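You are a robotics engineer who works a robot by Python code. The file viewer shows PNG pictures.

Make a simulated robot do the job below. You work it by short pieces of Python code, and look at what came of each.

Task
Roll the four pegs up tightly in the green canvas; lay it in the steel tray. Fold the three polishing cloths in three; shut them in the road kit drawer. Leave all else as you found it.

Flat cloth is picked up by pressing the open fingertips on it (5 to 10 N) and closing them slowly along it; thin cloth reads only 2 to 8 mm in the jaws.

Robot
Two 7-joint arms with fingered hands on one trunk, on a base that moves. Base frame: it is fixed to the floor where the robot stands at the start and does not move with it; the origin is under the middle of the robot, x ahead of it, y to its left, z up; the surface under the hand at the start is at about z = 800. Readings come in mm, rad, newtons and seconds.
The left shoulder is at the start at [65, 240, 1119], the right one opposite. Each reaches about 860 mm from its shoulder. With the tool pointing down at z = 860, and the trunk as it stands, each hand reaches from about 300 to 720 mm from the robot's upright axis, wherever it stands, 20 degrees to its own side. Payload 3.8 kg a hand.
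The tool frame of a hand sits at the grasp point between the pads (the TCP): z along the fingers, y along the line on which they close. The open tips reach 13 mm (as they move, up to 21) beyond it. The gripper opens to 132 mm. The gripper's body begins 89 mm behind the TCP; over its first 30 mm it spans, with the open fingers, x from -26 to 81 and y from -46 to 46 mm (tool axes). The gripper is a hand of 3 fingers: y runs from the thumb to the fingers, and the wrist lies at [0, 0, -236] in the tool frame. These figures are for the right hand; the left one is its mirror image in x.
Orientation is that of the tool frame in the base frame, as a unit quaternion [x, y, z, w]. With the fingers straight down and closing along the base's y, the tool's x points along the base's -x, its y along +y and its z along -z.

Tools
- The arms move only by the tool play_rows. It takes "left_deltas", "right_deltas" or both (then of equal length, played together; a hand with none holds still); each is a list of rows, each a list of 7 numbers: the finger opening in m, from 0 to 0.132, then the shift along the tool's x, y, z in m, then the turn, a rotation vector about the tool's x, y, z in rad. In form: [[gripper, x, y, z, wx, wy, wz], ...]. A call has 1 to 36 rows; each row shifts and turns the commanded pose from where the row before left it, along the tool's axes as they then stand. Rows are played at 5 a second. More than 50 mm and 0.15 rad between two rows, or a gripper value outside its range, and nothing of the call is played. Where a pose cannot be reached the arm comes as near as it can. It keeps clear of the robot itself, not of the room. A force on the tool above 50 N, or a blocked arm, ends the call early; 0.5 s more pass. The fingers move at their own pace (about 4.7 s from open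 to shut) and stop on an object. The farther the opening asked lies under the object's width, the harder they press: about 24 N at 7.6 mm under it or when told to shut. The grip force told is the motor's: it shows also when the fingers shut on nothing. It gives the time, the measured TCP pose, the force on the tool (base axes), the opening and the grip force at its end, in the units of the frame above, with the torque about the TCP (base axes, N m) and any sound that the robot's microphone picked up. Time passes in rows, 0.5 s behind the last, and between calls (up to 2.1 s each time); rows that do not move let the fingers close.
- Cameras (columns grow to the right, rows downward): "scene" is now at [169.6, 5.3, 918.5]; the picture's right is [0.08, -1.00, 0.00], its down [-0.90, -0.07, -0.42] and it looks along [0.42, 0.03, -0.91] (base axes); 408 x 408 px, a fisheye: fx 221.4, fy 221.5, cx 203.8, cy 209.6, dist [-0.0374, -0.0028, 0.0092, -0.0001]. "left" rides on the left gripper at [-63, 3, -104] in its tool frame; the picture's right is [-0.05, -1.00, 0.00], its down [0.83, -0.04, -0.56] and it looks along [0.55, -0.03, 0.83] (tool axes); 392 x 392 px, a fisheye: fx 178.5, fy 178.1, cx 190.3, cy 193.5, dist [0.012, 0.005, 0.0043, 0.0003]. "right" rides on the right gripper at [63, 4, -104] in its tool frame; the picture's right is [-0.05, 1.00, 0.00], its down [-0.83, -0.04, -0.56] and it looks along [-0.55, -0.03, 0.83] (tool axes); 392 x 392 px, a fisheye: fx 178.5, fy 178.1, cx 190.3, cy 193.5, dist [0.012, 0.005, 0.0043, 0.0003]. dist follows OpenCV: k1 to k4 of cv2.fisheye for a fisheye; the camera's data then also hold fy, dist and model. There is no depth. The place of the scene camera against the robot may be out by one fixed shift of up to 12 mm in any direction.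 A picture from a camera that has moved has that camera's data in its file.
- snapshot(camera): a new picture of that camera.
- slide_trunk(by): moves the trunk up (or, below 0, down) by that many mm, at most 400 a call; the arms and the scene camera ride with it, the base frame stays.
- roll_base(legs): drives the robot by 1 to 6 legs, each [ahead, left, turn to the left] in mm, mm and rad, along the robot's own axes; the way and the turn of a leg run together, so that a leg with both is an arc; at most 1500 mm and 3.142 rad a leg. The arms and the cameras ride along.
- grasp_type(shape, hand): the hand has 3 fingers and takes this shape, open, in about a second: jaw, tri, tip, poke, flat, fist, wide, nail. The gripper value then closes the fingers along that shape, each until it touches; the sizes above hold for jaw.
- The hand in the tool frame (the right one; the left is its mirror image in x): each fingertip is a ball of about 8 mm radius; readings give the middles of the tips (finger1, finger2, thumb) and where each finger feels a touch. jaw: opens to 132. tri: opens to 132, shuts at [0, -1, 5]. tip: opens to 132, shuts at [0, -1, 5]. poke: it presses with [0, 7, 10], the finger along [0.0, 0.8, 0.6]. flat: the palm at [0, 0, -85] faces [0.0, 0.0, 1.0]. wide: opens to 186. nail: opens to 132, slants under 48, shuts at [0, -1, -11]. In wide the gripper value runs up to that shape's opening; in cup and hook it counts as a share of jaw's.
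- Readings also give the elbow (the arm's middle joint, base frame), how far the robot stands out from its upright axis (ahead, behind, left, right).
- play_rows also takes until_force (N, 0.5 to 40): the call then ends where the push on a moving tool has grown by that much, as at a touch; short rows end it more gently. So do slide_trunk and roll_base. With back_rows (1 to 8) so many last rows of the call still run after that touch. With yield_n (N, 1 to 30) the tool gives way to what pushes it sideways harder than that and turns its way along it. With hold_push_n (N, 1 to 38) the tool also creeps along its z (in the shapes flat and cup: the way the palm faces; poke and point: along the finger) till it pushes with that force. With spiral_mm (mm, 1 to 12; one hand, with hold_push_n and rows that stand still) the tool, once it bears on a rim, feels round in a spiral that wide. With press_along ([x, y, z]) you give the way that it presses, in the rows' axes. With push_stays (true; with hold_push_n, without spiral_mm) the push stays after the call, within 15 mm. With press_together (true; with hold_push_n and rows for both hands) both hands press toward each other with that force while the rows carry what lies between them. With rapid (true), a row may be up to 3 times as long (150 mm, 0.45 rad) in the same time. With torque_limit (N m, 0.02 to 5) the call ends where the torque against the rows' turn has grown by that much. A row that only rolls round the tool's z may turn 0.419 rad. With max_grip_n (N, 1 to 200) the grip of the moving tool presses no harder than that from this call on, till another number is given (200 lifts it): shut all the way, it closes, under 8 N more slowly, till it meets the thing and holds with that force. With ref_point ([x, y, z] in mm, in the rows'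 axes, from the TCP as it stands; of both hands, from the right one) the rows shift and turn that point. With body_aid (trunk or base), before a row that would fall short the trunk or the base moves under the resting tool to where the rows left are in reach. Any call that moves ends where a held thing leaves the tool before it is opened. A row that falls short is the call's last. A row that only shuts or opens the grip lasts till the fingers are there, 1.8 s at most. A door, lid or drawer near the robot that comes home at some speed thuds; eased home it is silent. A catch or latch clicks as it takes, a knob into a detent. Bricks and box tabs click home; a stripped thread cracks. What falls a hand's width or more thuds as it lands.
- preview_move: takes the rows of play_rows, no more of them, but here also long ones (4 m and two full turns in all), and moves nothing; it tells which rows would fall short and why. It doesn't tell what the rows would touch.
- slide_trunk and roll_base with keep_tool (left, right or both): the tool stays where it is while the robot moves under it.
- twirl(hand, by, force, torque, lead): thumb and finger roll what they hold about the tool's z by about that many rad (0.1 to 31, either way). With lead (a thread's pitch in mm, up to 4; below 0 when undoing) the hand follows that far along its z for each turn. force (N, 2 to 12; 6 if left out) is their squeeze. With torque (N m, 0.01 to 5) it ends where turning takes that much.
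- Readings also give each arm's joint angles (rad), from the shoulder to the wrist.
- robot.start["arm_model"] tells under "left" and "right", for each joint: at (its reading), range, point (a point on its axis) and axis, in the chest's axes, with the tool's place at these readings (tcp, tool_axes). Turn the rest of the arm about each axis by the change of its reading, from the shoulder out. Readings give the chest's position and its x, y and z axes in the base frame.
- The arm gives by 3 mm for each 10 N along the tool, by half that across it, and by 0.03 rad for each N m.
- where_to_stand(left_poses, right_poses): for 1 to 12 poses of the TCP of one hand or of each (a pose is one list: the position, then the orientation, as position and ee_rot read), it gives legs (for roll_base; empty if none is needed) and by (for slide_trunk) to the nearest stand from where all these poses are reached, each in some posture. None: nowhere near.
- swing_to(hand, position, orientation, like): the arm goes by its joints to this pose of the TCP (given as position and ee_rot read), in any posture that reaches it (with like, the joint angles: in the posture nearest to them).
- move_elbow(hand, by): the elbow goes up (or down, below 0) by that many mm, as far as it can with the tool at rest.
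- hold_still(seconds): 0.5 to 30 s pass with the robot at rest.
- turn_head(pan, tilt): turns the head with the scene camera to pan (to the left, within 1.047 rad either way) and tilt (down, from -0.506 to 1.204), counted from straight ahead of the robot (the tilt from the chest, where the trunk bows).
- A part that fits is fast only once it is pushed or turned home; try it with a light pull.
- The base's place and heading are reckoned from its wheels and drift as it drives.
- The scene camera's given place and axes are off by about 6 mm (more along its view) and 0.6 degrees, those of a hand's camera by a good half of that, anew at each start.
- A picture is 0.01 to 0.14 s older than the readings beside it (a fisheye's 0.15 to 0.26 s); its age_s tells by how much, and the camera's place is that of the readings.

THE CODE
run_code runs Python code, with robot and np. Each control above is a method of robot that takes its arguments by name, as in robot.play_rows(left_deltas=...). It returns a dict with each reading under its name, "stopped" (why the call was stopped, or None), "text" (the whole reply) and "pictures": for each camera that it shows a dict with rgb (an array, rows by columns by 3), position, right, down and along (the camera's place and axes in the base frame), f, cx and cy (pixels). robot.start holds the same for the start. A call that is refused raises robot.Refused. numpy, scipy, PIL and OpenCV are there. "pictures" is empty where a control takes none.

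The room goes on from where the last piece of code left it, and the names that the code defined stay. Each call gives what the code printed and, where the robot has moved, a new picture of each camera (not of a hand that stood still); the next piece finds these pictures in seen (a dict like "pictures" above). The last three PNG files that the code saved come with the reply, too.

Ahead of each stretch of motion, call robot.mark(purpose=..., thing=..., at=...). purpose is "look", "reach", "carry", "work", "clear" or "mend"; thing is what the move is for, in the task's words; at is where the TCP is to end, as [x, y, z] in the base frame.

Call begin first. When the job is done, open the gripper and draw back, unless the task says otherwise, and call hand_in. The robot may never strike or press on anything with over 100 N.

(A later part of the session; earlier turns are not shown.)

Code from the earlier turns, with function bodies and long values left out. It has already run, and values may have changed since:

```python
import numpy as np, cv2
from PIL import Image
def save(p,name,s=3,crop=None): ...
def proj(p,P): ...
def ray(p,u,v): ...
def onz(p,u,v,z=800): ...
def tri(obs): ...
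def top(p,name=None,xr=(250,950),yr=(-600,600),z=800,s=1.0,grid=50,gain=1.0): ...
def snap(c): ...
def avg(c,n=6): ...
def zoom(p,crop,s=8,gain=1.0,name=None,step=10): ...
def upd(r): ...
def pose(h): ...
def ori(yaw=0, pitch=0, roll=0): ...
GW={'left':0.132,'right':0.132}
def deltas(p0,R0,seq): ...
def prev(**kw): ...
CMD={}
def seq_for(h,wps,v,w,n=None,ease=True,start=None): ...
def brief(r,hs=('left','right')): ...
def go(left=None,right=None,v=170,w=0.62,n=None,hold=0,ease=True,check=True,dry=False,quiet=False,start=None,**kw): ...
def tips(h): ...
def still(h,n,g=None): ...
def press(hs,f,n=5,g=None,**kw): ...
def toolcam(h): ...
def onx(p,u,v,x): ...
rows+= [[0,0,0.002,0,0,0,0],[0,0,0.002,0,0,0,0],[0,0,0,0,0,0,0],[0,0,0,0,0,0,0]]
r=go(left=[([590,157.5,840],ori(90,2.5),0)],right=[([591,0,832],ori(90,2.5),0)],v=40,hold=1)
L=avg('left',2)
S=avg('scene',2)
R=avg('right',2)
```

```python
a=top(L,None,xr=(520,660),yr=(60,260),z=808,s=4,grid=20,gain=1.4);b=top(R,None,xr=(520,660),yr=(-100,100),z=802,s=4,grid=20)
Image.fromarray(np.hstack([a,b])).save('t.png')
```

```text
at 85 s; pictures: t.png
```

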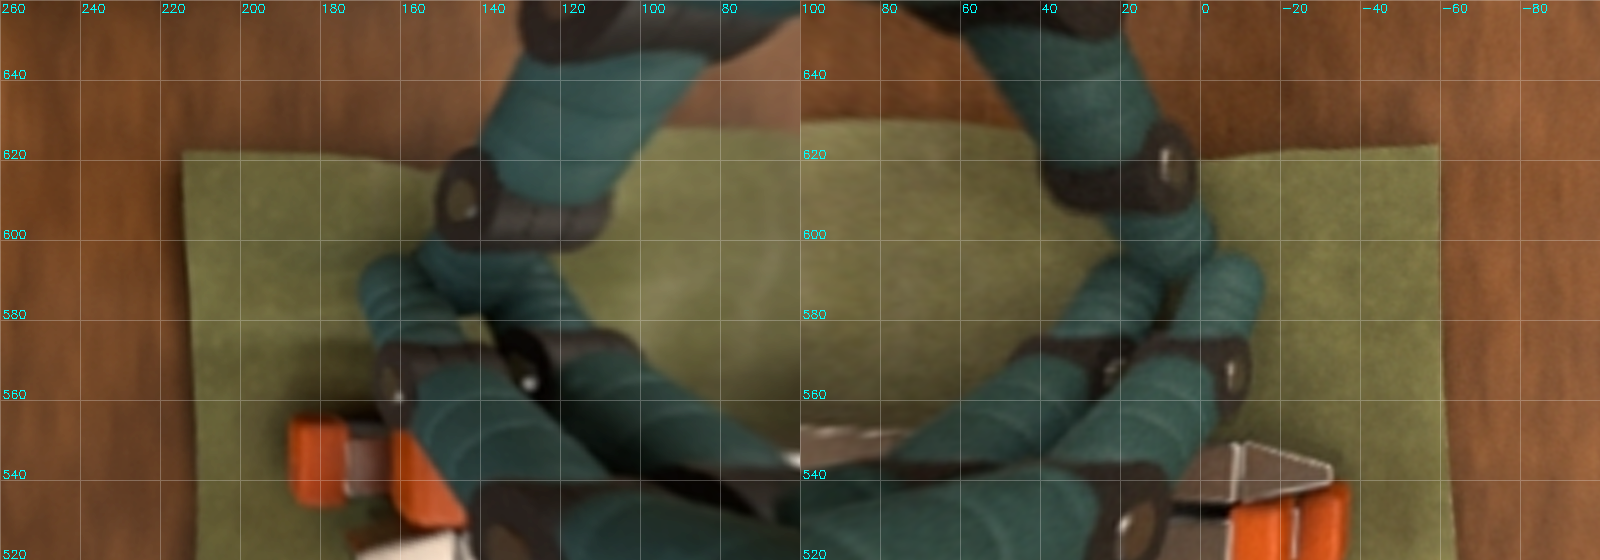

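```python
robot.mark(purpose='mend',thing='pinch up the far edge of the canvas again',at=[594,158,820])
r=go(left=[([594.5,158,831],ori(90,5),24),([594.5,158,823],ori(90,5),24,20)],right=[([596,0,826],ori(90,5),24)],v=20,hold=1,quiet=True)
r=press(('left',),8,7)
print(r['left_moment'],tips('left'))
rows=[[0.020,0,0.002,0,0,0,0],[0.016,0,0.002,0,0,0,0],[0.012,0,0.002,0,0,0,0],[0.012,0,0,0,0,0,0]]
r=upd(robot.play_rows(left_deltas=rows,hold_push_n=8,max_grip_n=16)); brief(r,('left',)); GW['left']=0.012
print(r['left_moment'],tips('left'))
L=avg('left',2);S=avg('scene',2);R=avg('right',2)
zoom(L,(60,70,300,310),4,1.5,'a.png');zoom(R,(140,230,260,310),8,1.2,'b.png');zoom(S,(110,200,290,290),6,1.2,'c.png')
```

```text
left p [595.9 158.2 822.1] z [-0.08, 0.0, -1.0] y [-1.0, -0.0, 0.08] F [1.1, 1.7, 8.0] w 24.6 g 0.0 q [1.55, 0.69, -0.98, 1.13, -1.81, 1.67, 0.72]
t 88.0 stopped None ['left_mean force: [1.73, 1.74, 7.18]', 'left_touch: [-, -, [-1.2, -22.7, 14.2]]', 'right_mean force: [-0.13, -0.03, -0.17]', "left joints allow a turn about the tool's z of: [3.665, -2.269]"]
[-0.1, -0.1, 0.03] [[575.5 170.9 817.9]
 [574.8 146.3 818.8]
 [614.9 158.  816.3]]
left p [588.3 157.7 818.4] z [-0.09, 0.0, -1.0] y [-1.0, -0.0, 0.09] F [1.0, 1.1, 7.3] w 9.0 g 4.4 q [1.53, 0.7, -0.98, 1.16, -1.81, 1.68, 0.74]
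t 89.3 stopped None ["left joints allow a turn about the tool's z of: [3.665, -2.269]"]
[-0.1, 0.09, 0.02] [[579.9 169.9 816.3]
 [579.8 145.4 816.4]
 [593.3 157.5 818. ]]
at 89 s; pictures: scene, right, left, a.png, b.png, c.png
```

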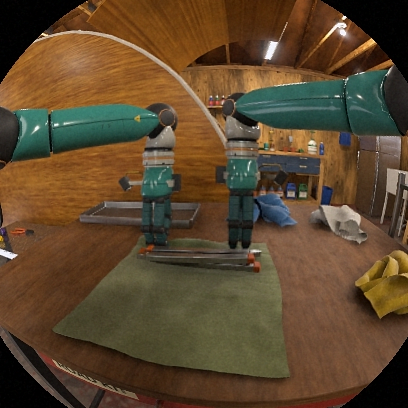

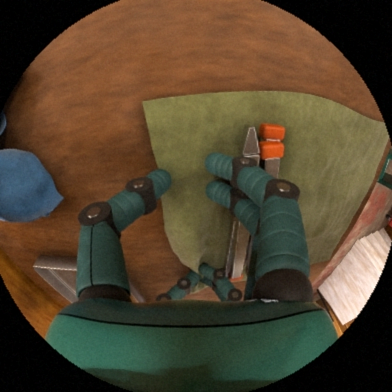

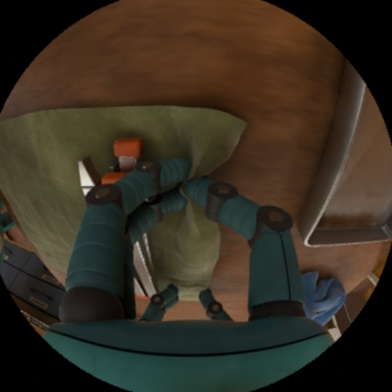

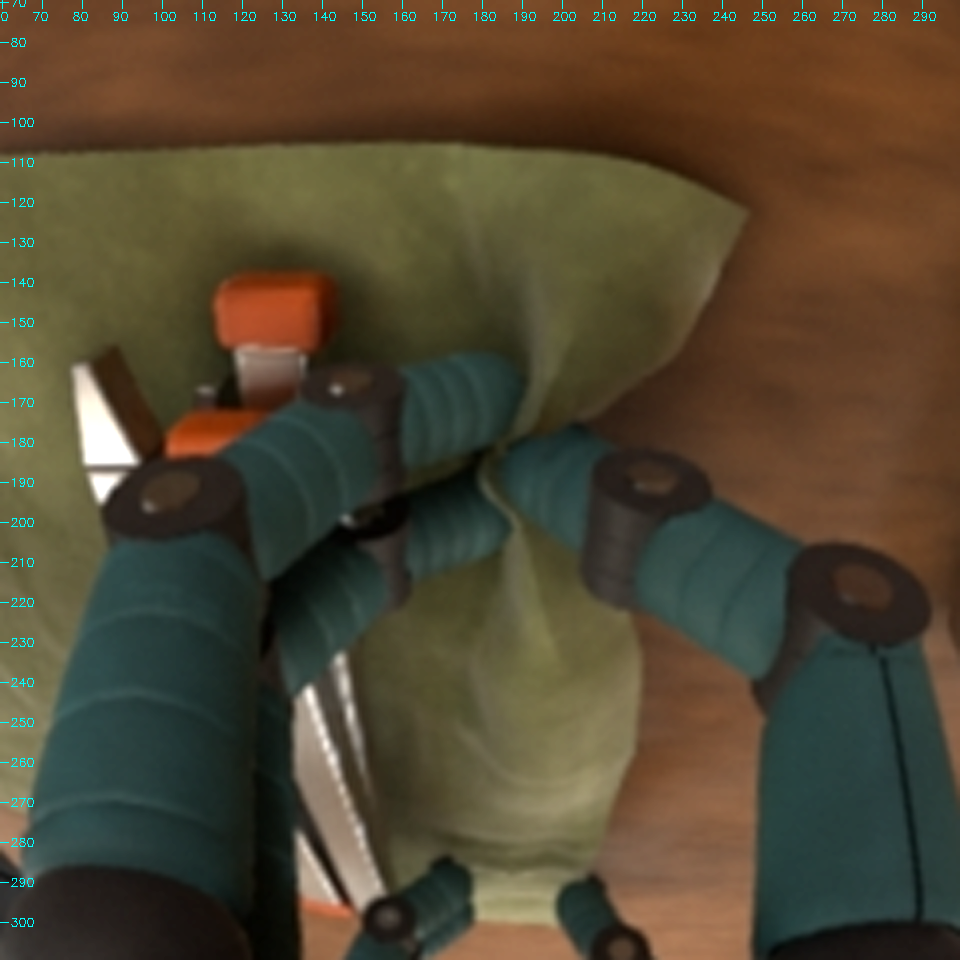

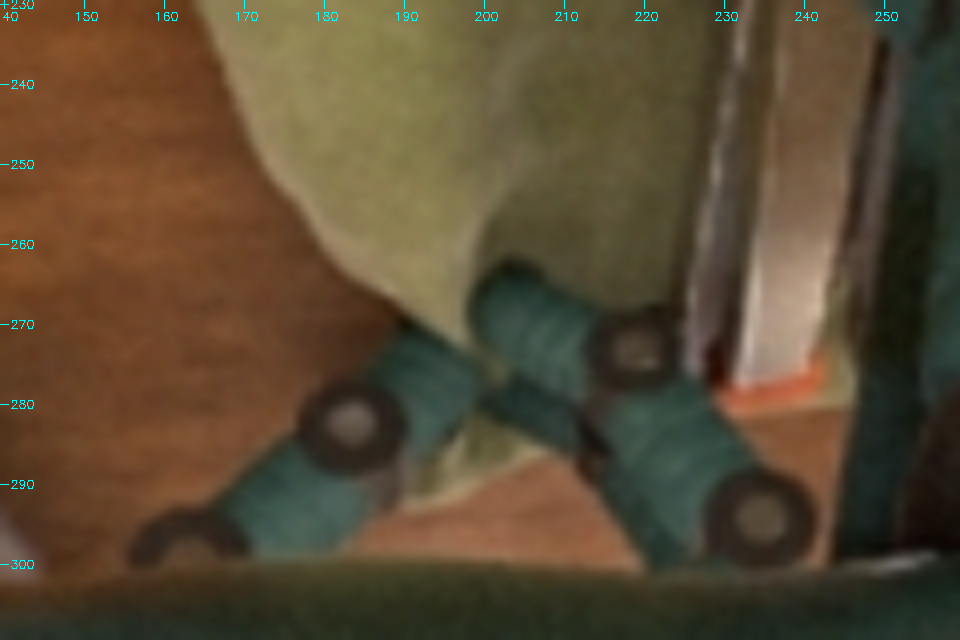

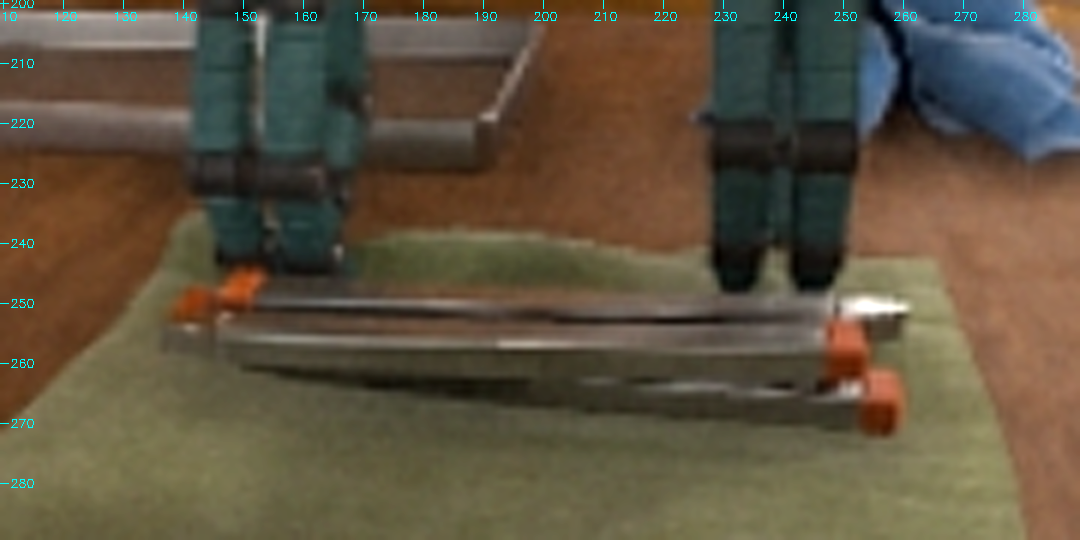

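```python
robot.mark(purpose='work',thing='pinch up the far edge of the canvas',at=[592,0,814])
r=go(right=[([597.5,0,818],ori(90,5),24)],v=30,quiet=True)
r=press(('right',),8,7)
print(r['right_moment'],tips('right'))
rows=[[0.020,0,0.0015,0,0,0,0],[0.016,0,0.0015,0,0,0,0],[0.012,0,0.0015,0,0,0,0],[0.012,0,0,0,0,0,0]]
r=upd(robot.play_rows(right_deltas=rows,hold_push_n=8,max_grip_n=16)); brief(r,('right',)); GW['right']=0.012
print(r['right_moment'],tips('right'))
r=press(('left','right'),None,3,g=0,max_grip_n=12)
print(r['left_fingertips'],r['right_fingertips'])
L=avg('left',2);S=avg('scene',2);R=avg('right',2)
zoom(L,(60,70,300,310),4,1.5,'a.png');zoom(R,(80,70,320,310),4,1.2,'b.png');zoom(S,(110,200,290,290),6,1.2,'c.png')
```

```text
right p [598.6   0.3 816.5] z [-0.08, -0.0, -1.0] y [-1.0, 0.0, 0.08] F [0.5, -0.9, 7.7] w 23.5 g 0.2 q [1.73, 0.28, -1.08, 0.72, 1.33, -1.6, -2.37]
t 92.3 stopped None ['left_mean force: [0.36, 1.06, 9.04]', 'right_mean force: [1.27, -0.88, 6.87]', 'right_touch: [-, -, [1.1, -22.9, 13.8]]', "right joints allow a turn about the tool's z of: [5.411, -0.524]"]
[-0.04, -0.16, -0.02] [[577.6 -11.3 812.7]
 [578.9  13.  812.8]
 [618.1   0.2 810.3]]
right p [592.8   0.6 811.9] z [-0.09, -0.0, -1.0] y [-1.0, -0.0, 0.09] F [0.3, -0.9, 6.8] w 9.8 g 3.5 q [1.72, 0.29, -1.08, 0.75, 1.33, -1.61, -2.35]
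t 93.6 stopped None ['right_touch: [-, -, [2.2, -5.8, 11.0]]', "right joints allow a turn about the tool's z of: [5.411, -0.524]"]
[0.02, 0.04, 0.02] [[585.  -11.  810.6]
 [585.1  12.9 810.4]
 [598.4   0.4 811.1]]
left p [587.6 157.3 818.9] z [-0.09, 0.0, -1.0] y [-1.0, -0.0, 0.09] F [0.3, 0.4, 7.5] w 5.3 g 11.9 q [1.53, 0.7, -0.98, 1.17, -1.8, 1.68, 0.74]
right p [592.5   0.9 812.4] z [-0.08, 0.0, -1.0] y [-1.0, 0.01, 0.08] F [-0.1, -0.7, 7.0] w 6.7 g 12.1 q [1.72, 0.29, -1.08, 0.76, 1.33, -1.61, -2.34]
t 94.5 stopped None ['left_mean force: [0.36, 0.65, 7.85]', 'right_mean force: [-0.05, -0.67, 7.41]', 'right_touch: [-, -, [2.5, -5.3, 11.0]]', "left joints allow a turn about the tool's z of: [3.665, -2.269]", "right joints allow a turn about the tool's z of: [5.411, -0.524]"]
[[-11.9, 7.4, 3.9], [11.5, 7.0, 3.9], [0.4, -5.5, 1.5]] [[11.8, 7.5, 2.6], [-11.5, 6.5, 3.1], [0.2, -5.2, 0.9]]
at 95 s; pictures: scene, right, left, a.png, b.png, c.png
```

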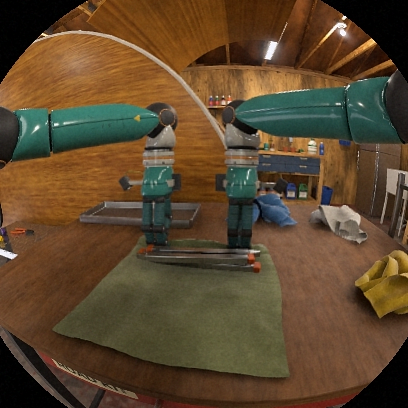

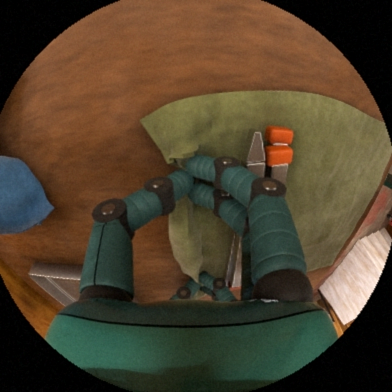

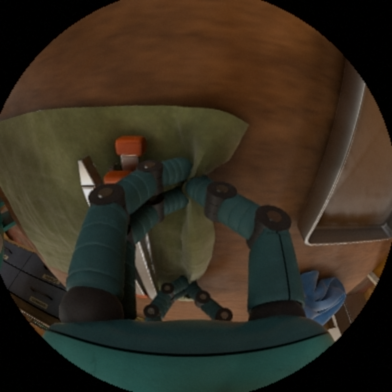

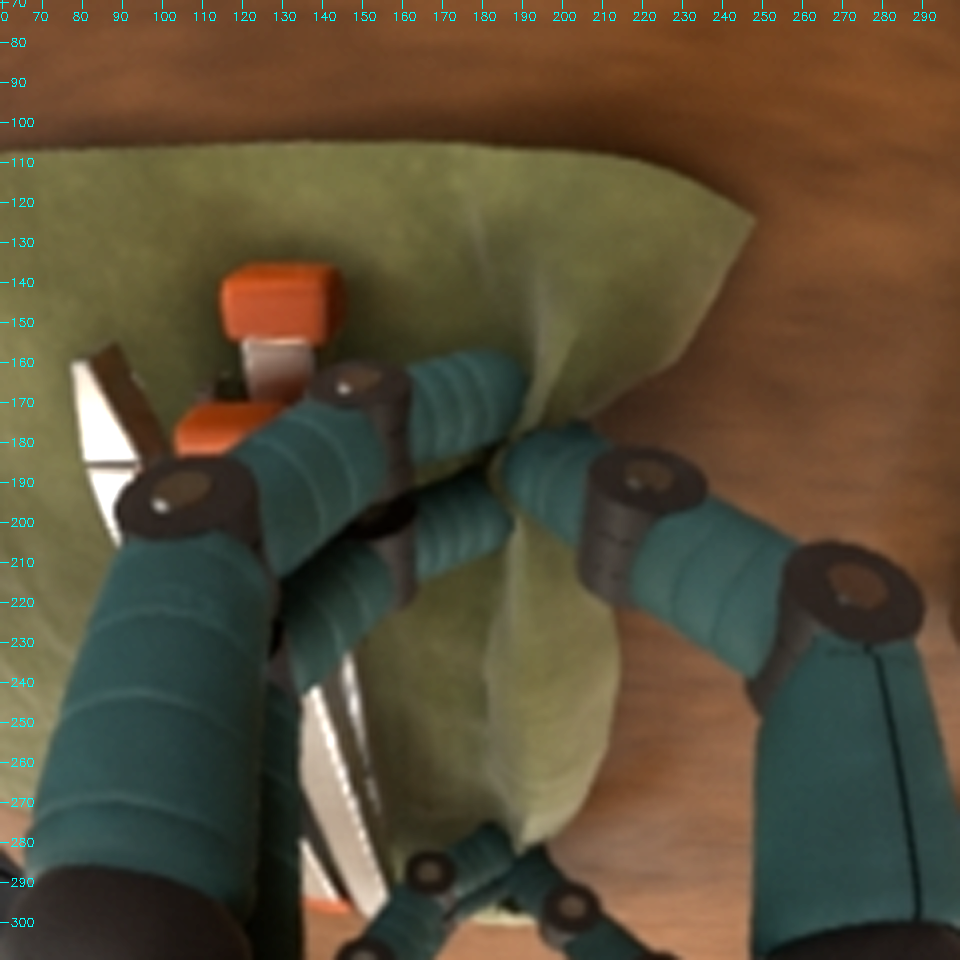

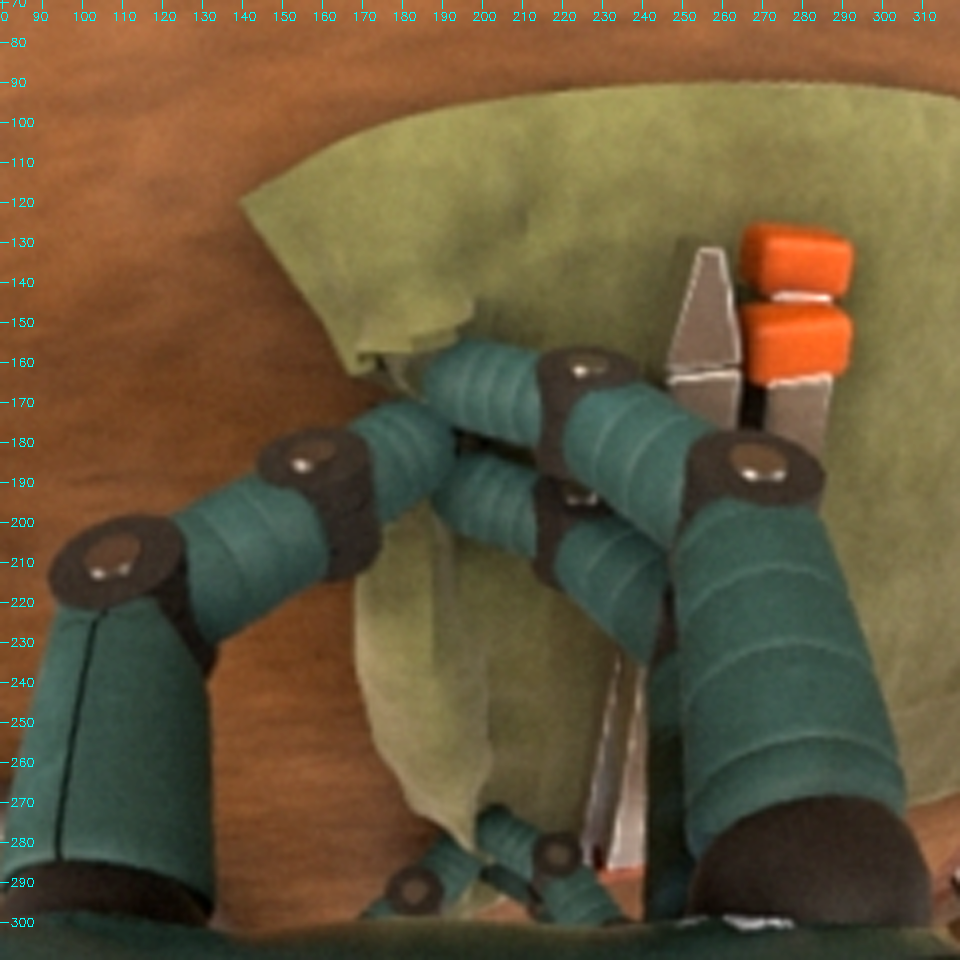

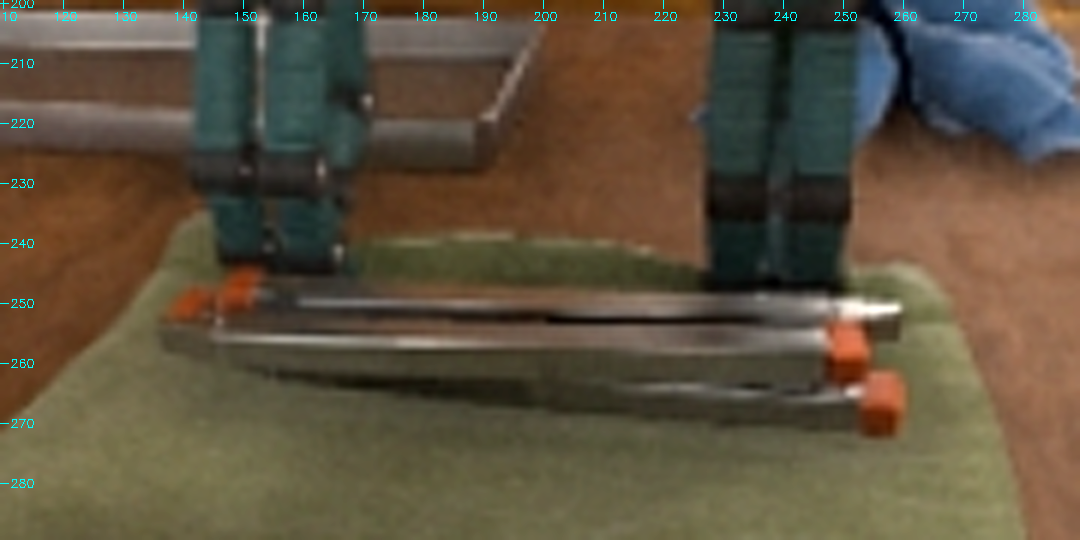

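```python
robot.mark(purpose='work',thing='lead the canvas edge over the pegs',at=[554,157,849])
r=go(left=[([582,157,834],ori(90,6)),([571,157,845],ori(90,8)),([554,157,850],ori(90,10))],right=[([586,1,828],ori(90,6)),([573,1,840],ori(90,8)),([554,1,845],ori(90,10))],v=35,hold=1)
L=avg('left',2);S=avg('scene',2);R=avg('right',2)
zoom(L,(60,70,300,310),4,1.5,'a.png');zoom(R,(80,70,320,310),4,1.2,'b.png');zoom(S,(110,200,290,290),6,1.2,'c.png')
```

```text
left p [554.4 158.1 846.1] z [-0.17, -0.0, -0.98] y [-0.98, 0.0, 0.17] F [0.5, -0.8, -0.3] w 4.2 g 11.6 q [1.54, 0.75, -0.95, 1.27, -1.71, 1.79, 0.81]
right p [554.7   0.5 841.2] z [-0.17, -0.0, -0.98] y [-0.98, -0.0, 0.17] F [0.4, 1.4, 0.2] w 2.8 g 11.7 q [1.7, 0.36, -1.03, 0.95, 1.39, -1.74, -2.23]
t 97.0 stopped None ["left joints allow a turn about the tool's z of: [3.665, -2.269]", "right joints allow a turn about the tool's z of: [5.411, -0.698]"]
at 97 s; pictures: scene, right, left, a.png, b.png, c.png
```

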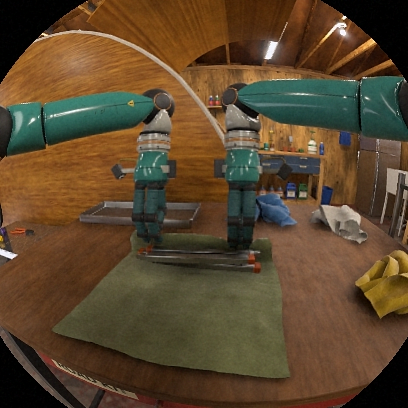

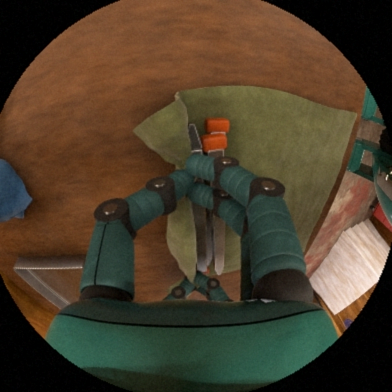

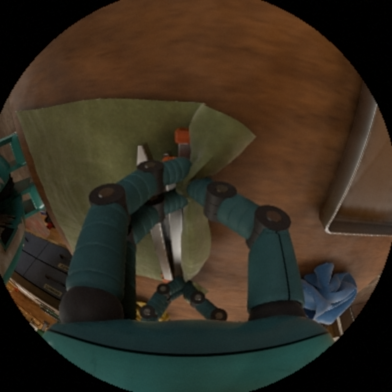

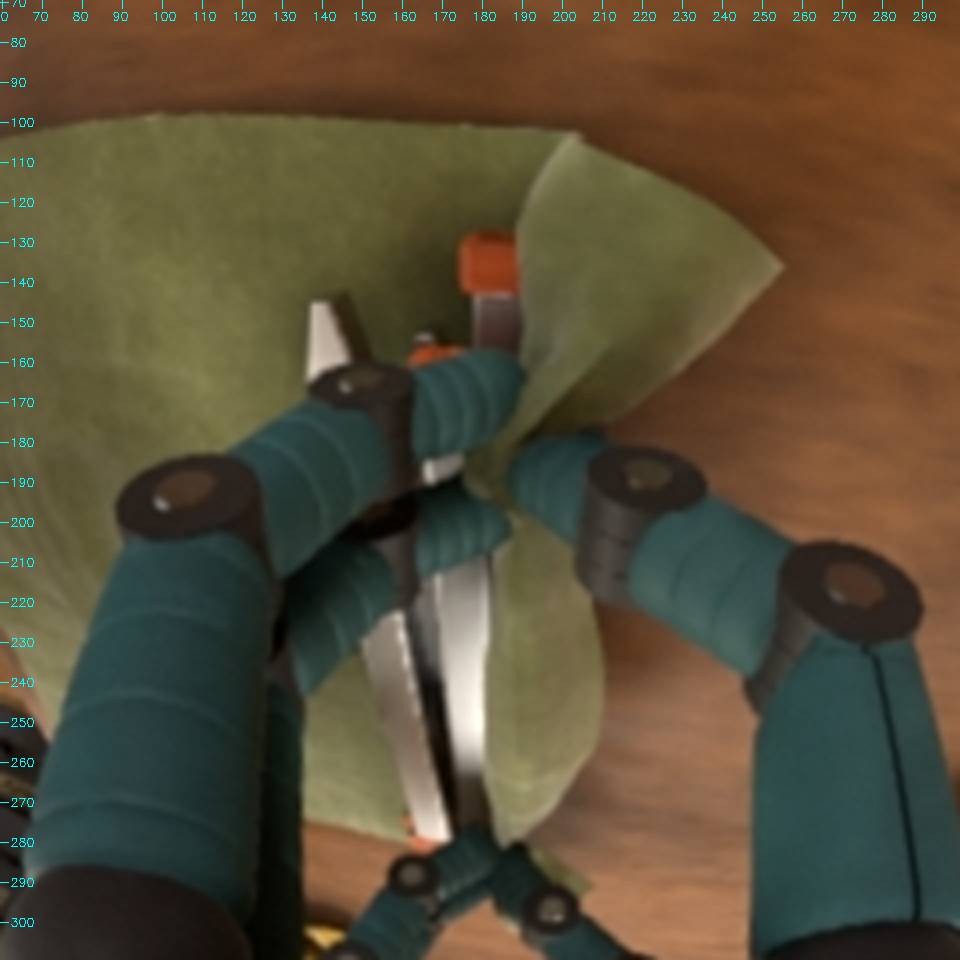

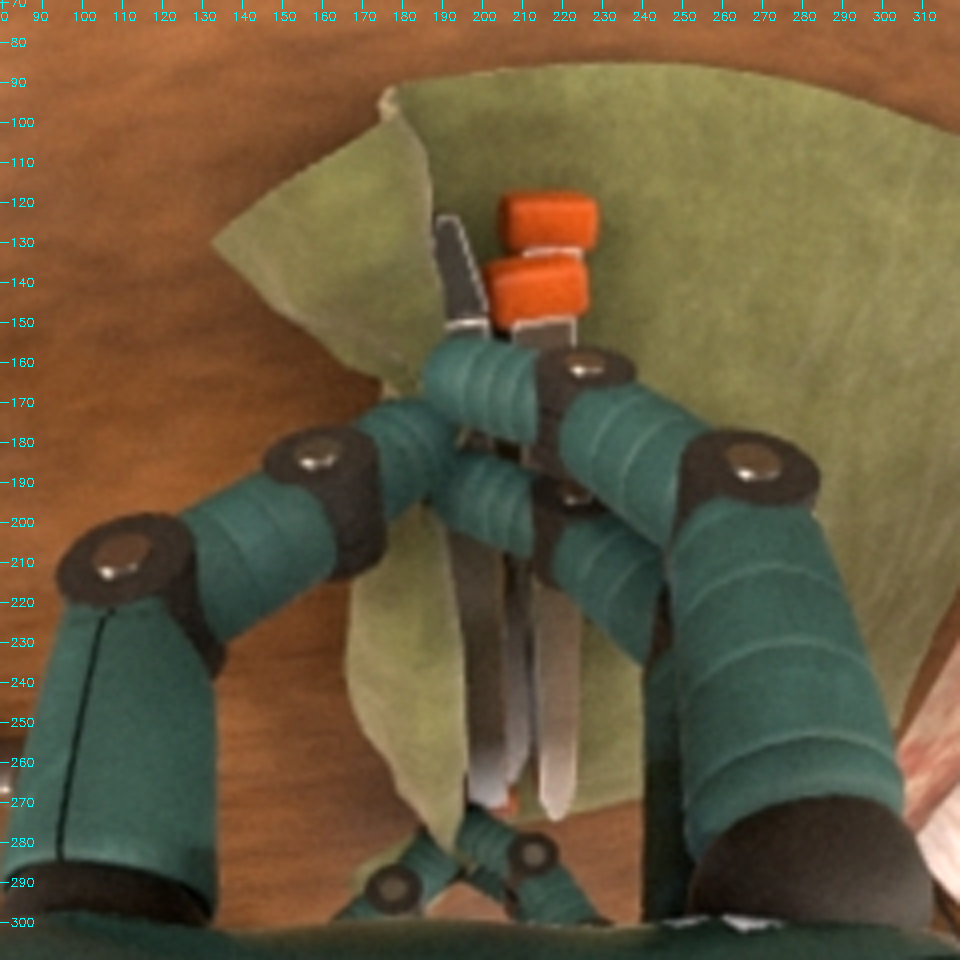

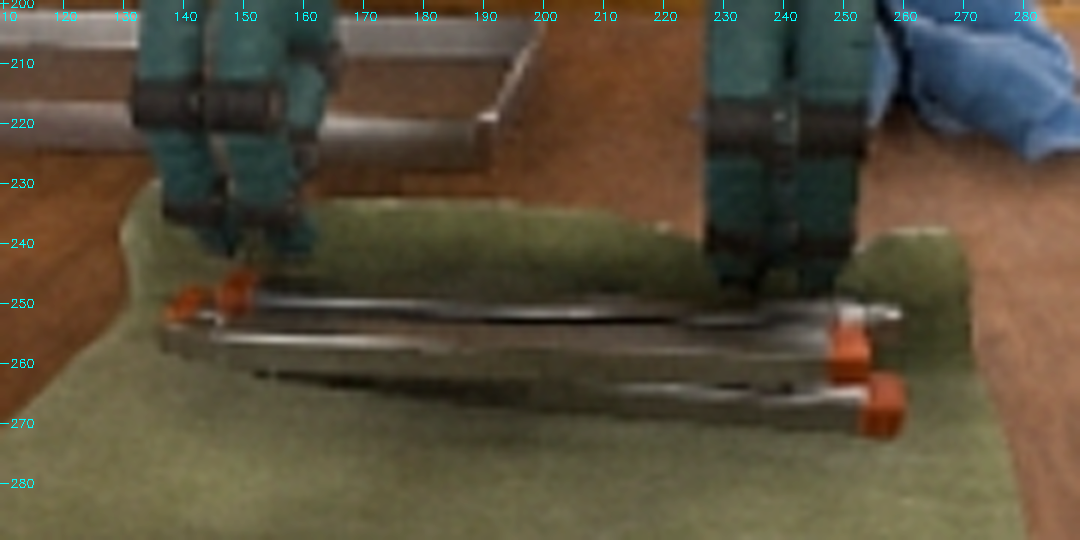

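```python
CMD['left']=pose('left');CMD['right']=pose('right')
r=go(left=[([543,156,846.5],ori(90,10))],right=[([543,3,841.5],ori(90,10))],v=25,quiet=False)
r=go(left=[([532,156,851],ori(90,10),20),([512,156,851],ori(90,10),20)],right=[([532,3,846],ori(90,10),20),([512,3,846],ori(90,10),20)],v=22,hold=1)
print(tips('left'),tips('right'))
L=avg('left',2);S=avg('scene',2);R=avg('right',2)
zoom(L,(60,70,300,310),4,1.5,'a.png');zoom(R,(80,70,320,310),4,1.2,'b.png');zoom(S,(110,200,290,290),6,1.2,'c.png')
```

```text
left p [543.2 156.2 845.7] z [-0.17, -0.0, -0.98] y [-0.98, 0.0, 0.17] F [0.5, 1.0, 0.0] w 4.2 g 11.9 q [1.52, 0.77, -0.95, 1.34, -1.71, 1.79, 0.85]
right p [543.1   2.4 841.8] z [-0.17, -0.0, -0.98] y [-0.98, -0.0, 0.17] F [0.9, -0.2, 1.6] w 0.0 g 12.3 q [1.68, 0.38, -1.03, 1.03, 1.39, -1.75, -2.18]
t 98.5 stopped None ["left joints allow a turn about the tool's z of: [3.84, -2.094]", "right joints allow a turn about the tool's z of: [5.236, -0.698]"]
left p [511.7 155.6 851.2] z [-0.17, 0.0, -0.98] y [-0.98, 0.0, 0.17] F [0.4, 0.9, 0.0] w 19.9 g 0.0 q [1.51, 0.85, -0.99, 1.51, -1.64, 1.76, 0.96]
right p [511.8   3.5 846.1] z [-0.17, 0.0, -0.98] y [-0.98, 0.0, 0.17] F [0.4, -0.1, -0.1] w 20.4 g 0.0 q [1.64, 0.44, -1.01, 1.23, 1.4, -1.78, -2.04]
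t 100.9 stopped None ["left joints allow a turn about the tool's z of: [3.84, -2.094]", "right joints allow a turn about the tool's z of: [5.061, -0.873]"]
[[493.3 168.3 849.3]
 [492.7 143.6 848.8]
 [530.7 155.5 844.4]] [[492.6  -8.6 844.4]
 [493.5  15.6 844.3]
 [528.9   2.8 838.9]]
at 101 s; pictures: scene, right, left, a.png, b.png, c.png
```

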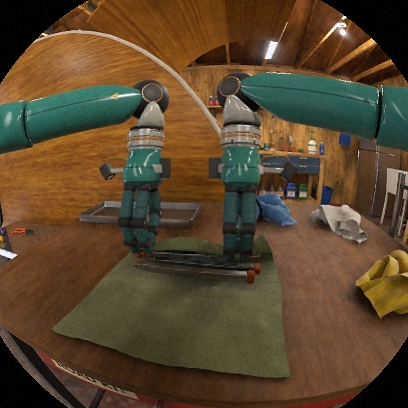

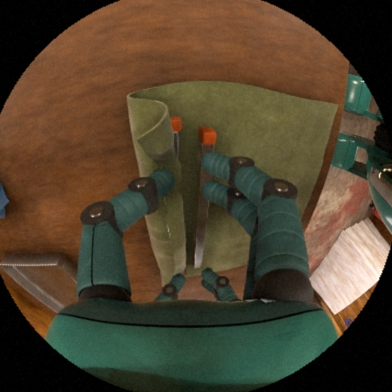

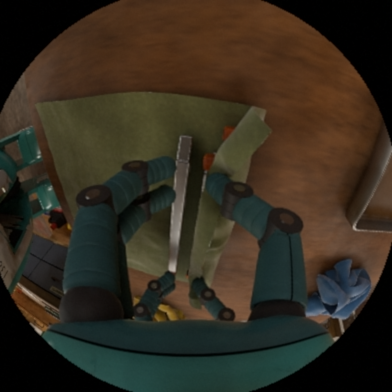

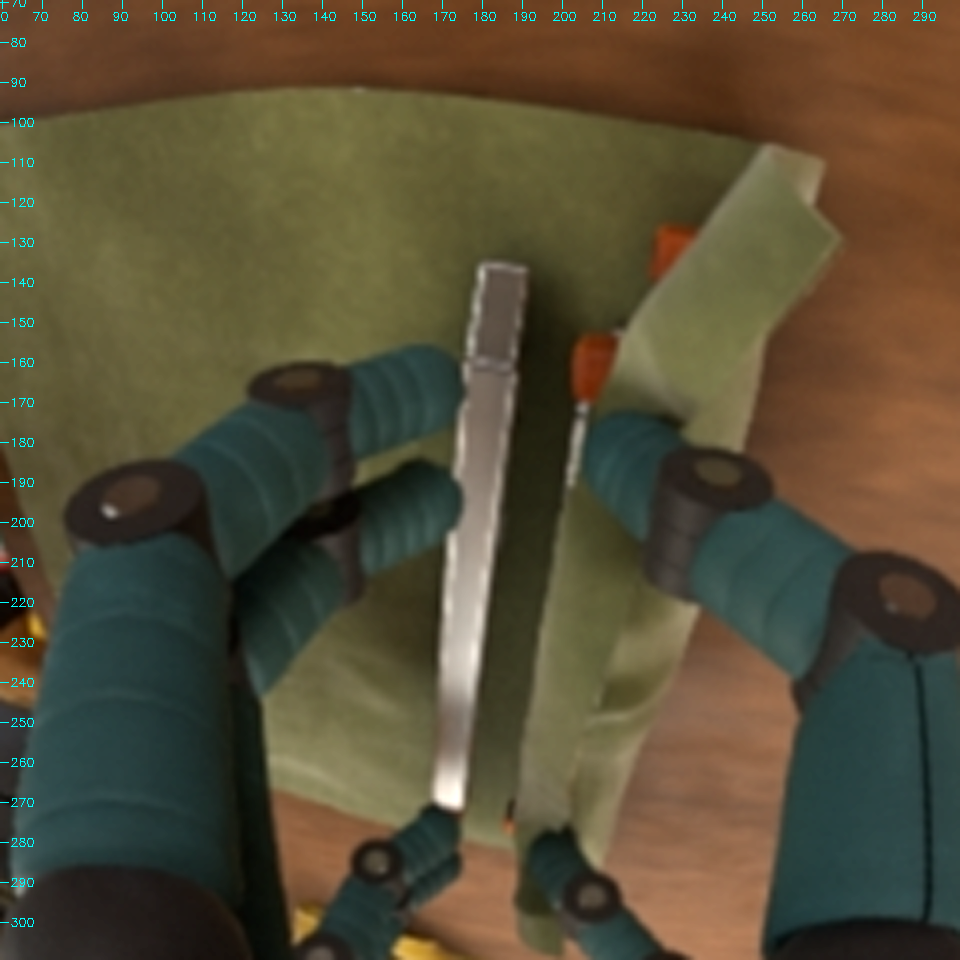

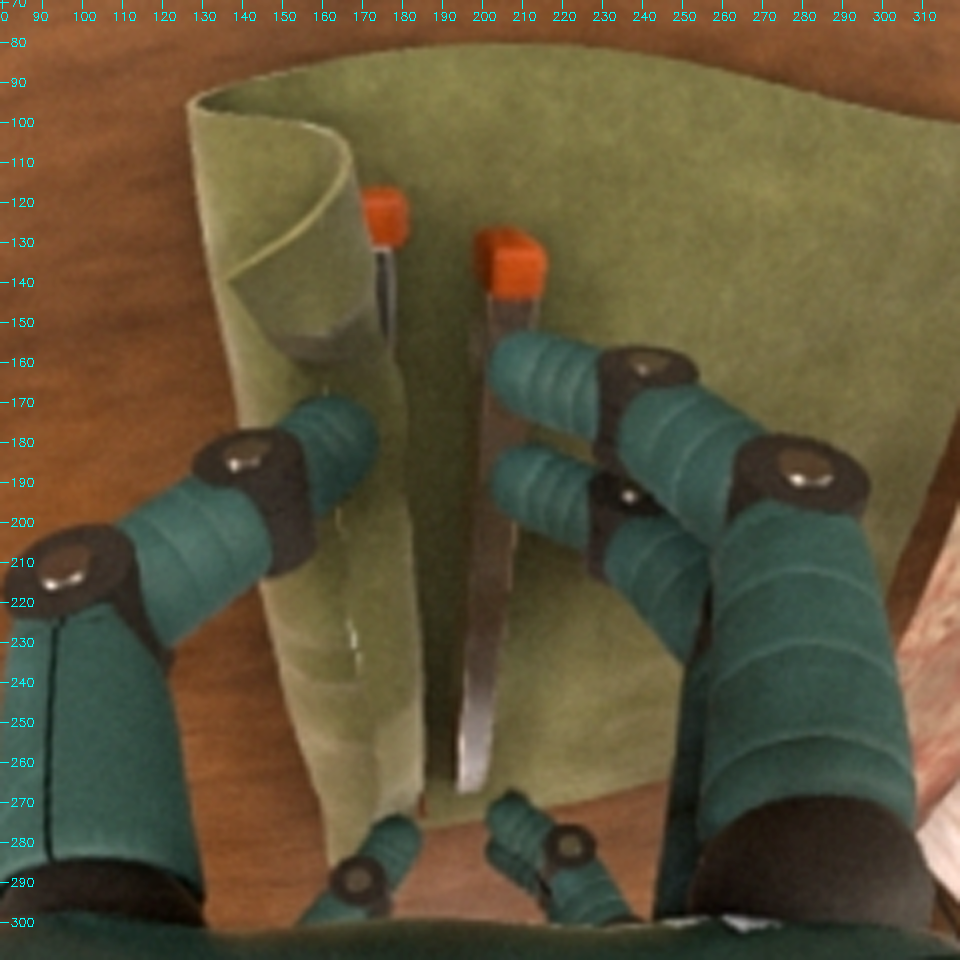

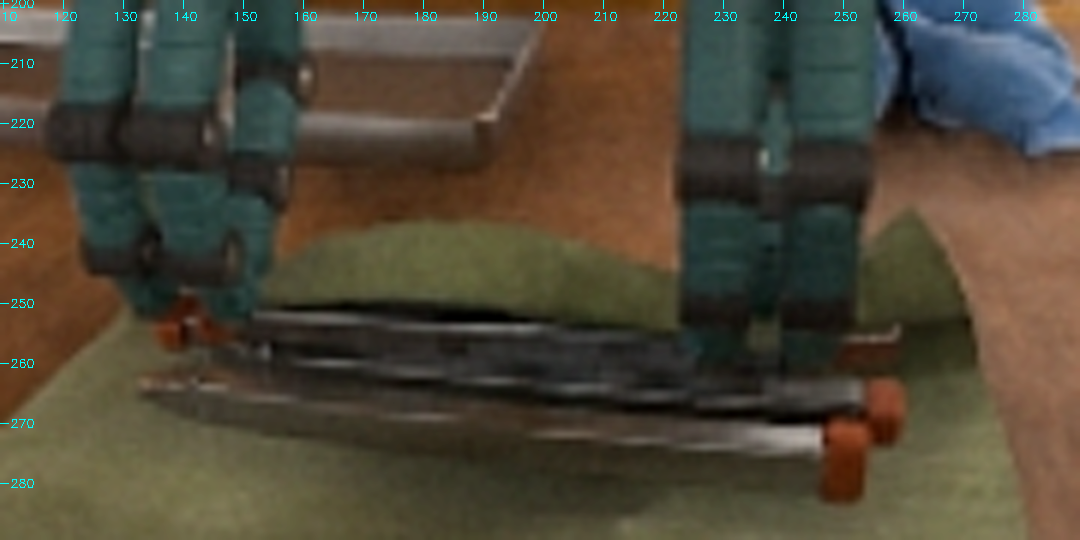

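```python
L=avg('left',4);S=avg('scene',4);R=avg('right',4)
a=top(L,None,xr=(470,590),yr=(-60,240),z=819,s=4,grid=20,gain=1.4);b=top(R,None,xr=(470,590),yr=(-80,220),z=812,s=4,grid=20)
Image.fromarray(np.vstack([a,b])).save('a.png')
a=top(L,None,xr=(470,590),yr=(-60,240),z=833,s=4,grid=20,gain=1.4);b=top(R,None,xr=(470,590),yr=(-80,220),z=826,s=4,grid=20)
Image.fromarray(np.vstack([a,b])).save('b.png')
zoom(S,(115,220,285,290),8,1.7,'c.png')
```

```text
at 101 s; pictures: a.png, b.png, c.png
```

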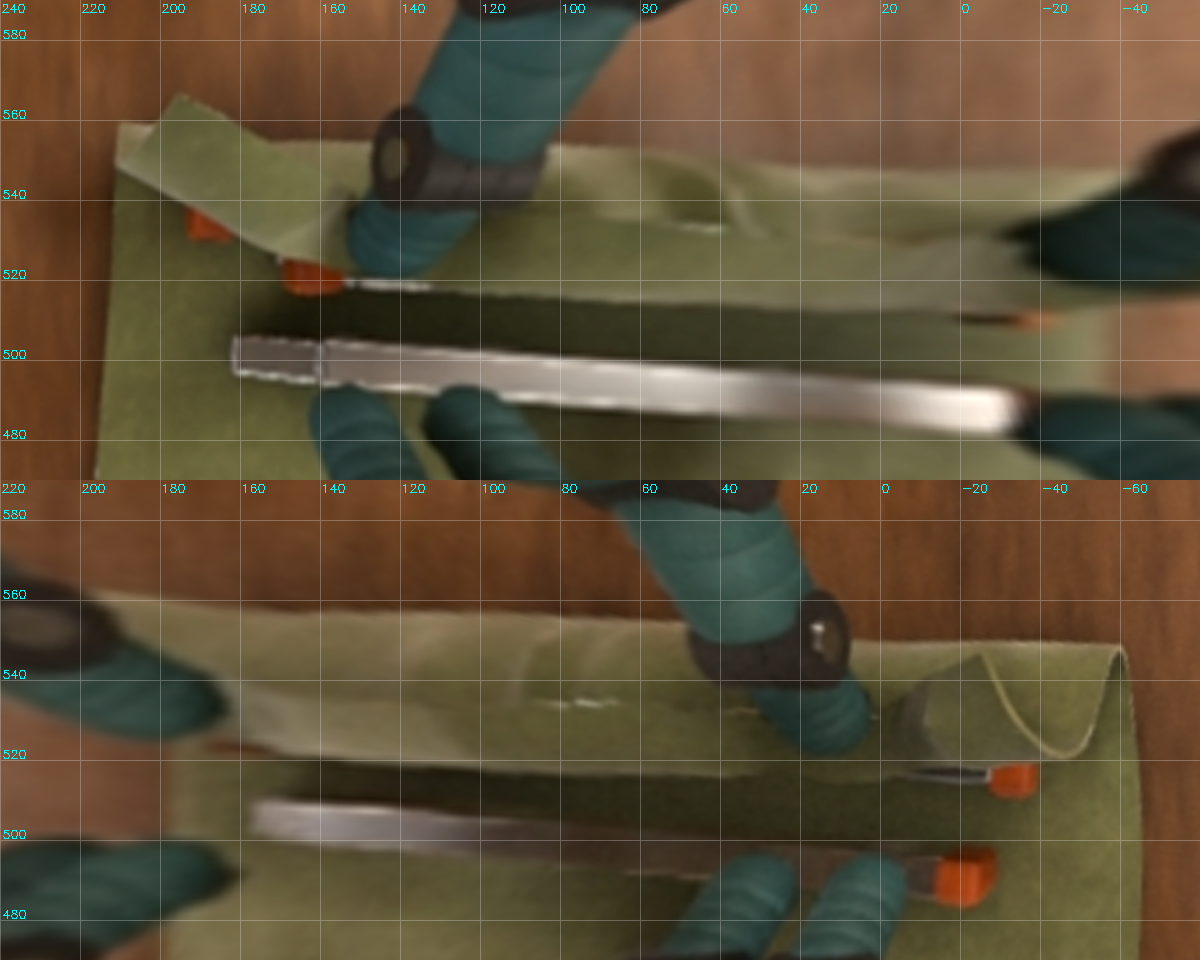

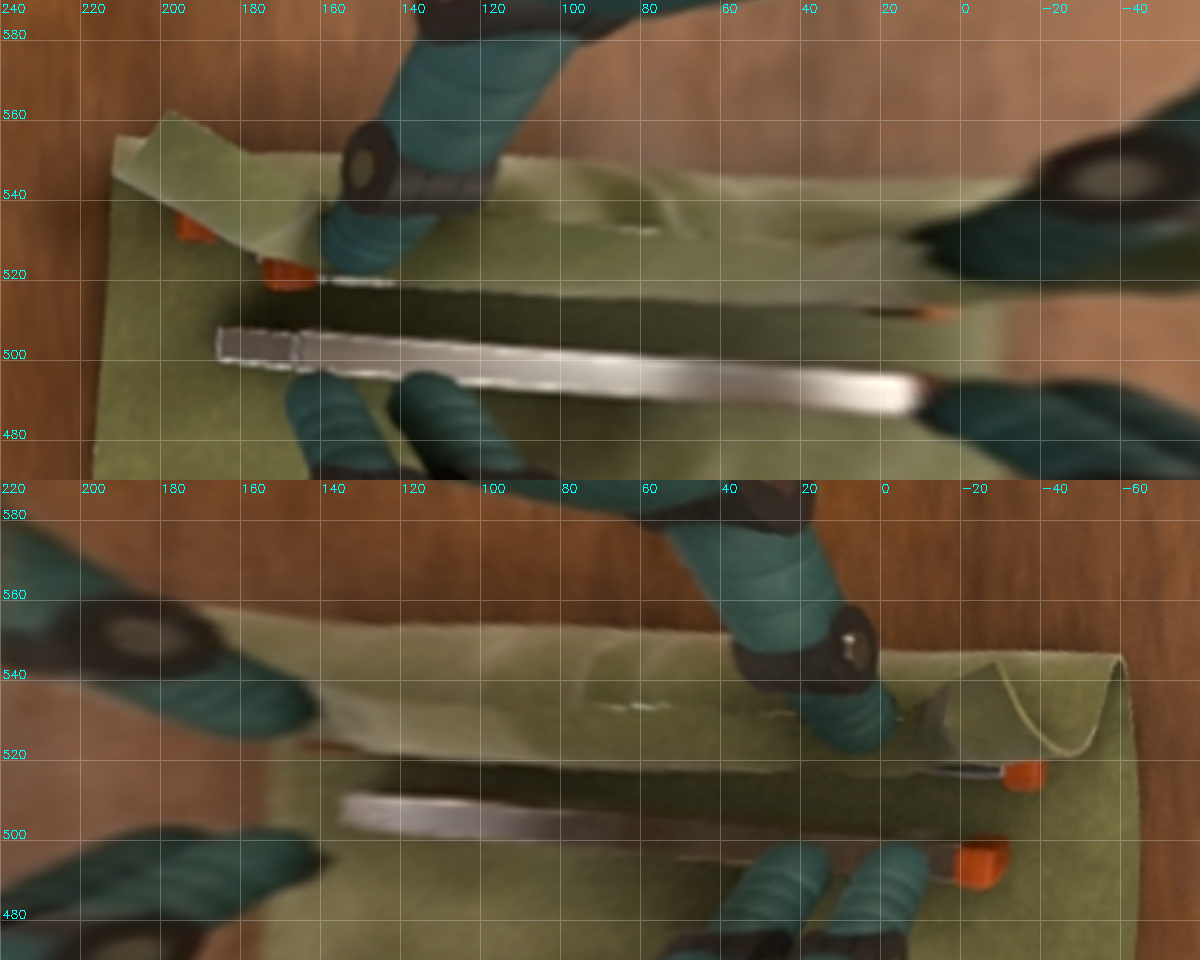

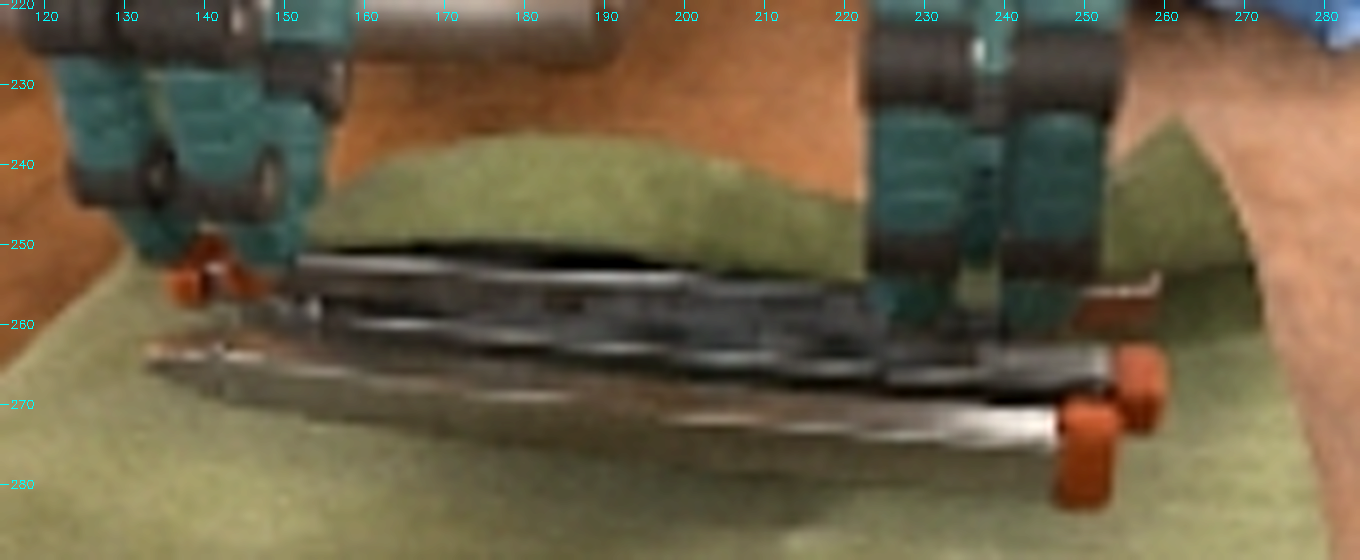

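```python
robot.mark(purpose='mend',thing='gather the peg that rolled off',at=[528,150,824])
r=go(left=[([518,154,853],ori(89,5),66,8),([524,150,852],ori(88,0),66,8),([524,148,824],ori(87.5,0),66,40)],
     right=[([514,5,848],ori(89,5),68,5),([517,8,847],ori(88,0),68,5),([517,10,819],ori(87.5,0),68,40)],v=20,hold=1)
print(tips('left'),tips('right'))
L=avg('left',2);S=avg('scene',2);R=avg('right',2)
zoom(L,(60,70,300,310),4,1.5,'a.png');zoom(R,(80,70,320,310),4,1.2,'b.png');zoom(S,(110,200,290,290),6,1.4,'c.png')
```

```text
left p [523.6 148.1 824.2] z [-0.01, 0.0, -1.0] y [-1.0, 0.03, 0.01] F [0.2, 0.1, 0.2] w 66.1 g 0.0 q [1.46, 0.87, -1.02, 1.63, -1.8, 1.63, 1.0]
right p [516.9  10.2 818. ] z [-0.0, 0.0, -1.0] y [-1.0, 0.05, 0.0] F [0.0, 0.0, -0.2] w 67.5 g 0.0 q [1.59, 0.46, -1.08, 1.38, 1.26, -1.66, -1.91]
t 104.5 stopped None ["left joints allow a turn about the tool's z of: [4.014, -2.094]", "right joints allow a turn about the tool's z of: [5.061, -1.047]"]
[[483.5 162.2 819. ]
 [481.8 138.3 818.9]
 [566.9 146.5 820.4]] [[474.3  -0.3 813.5]
 [475.7  24.6 812.5]
 [560.5   8.1 814. ]]
at 105 s; pictures: scene, right, left, a.png, b.png, c.png
```

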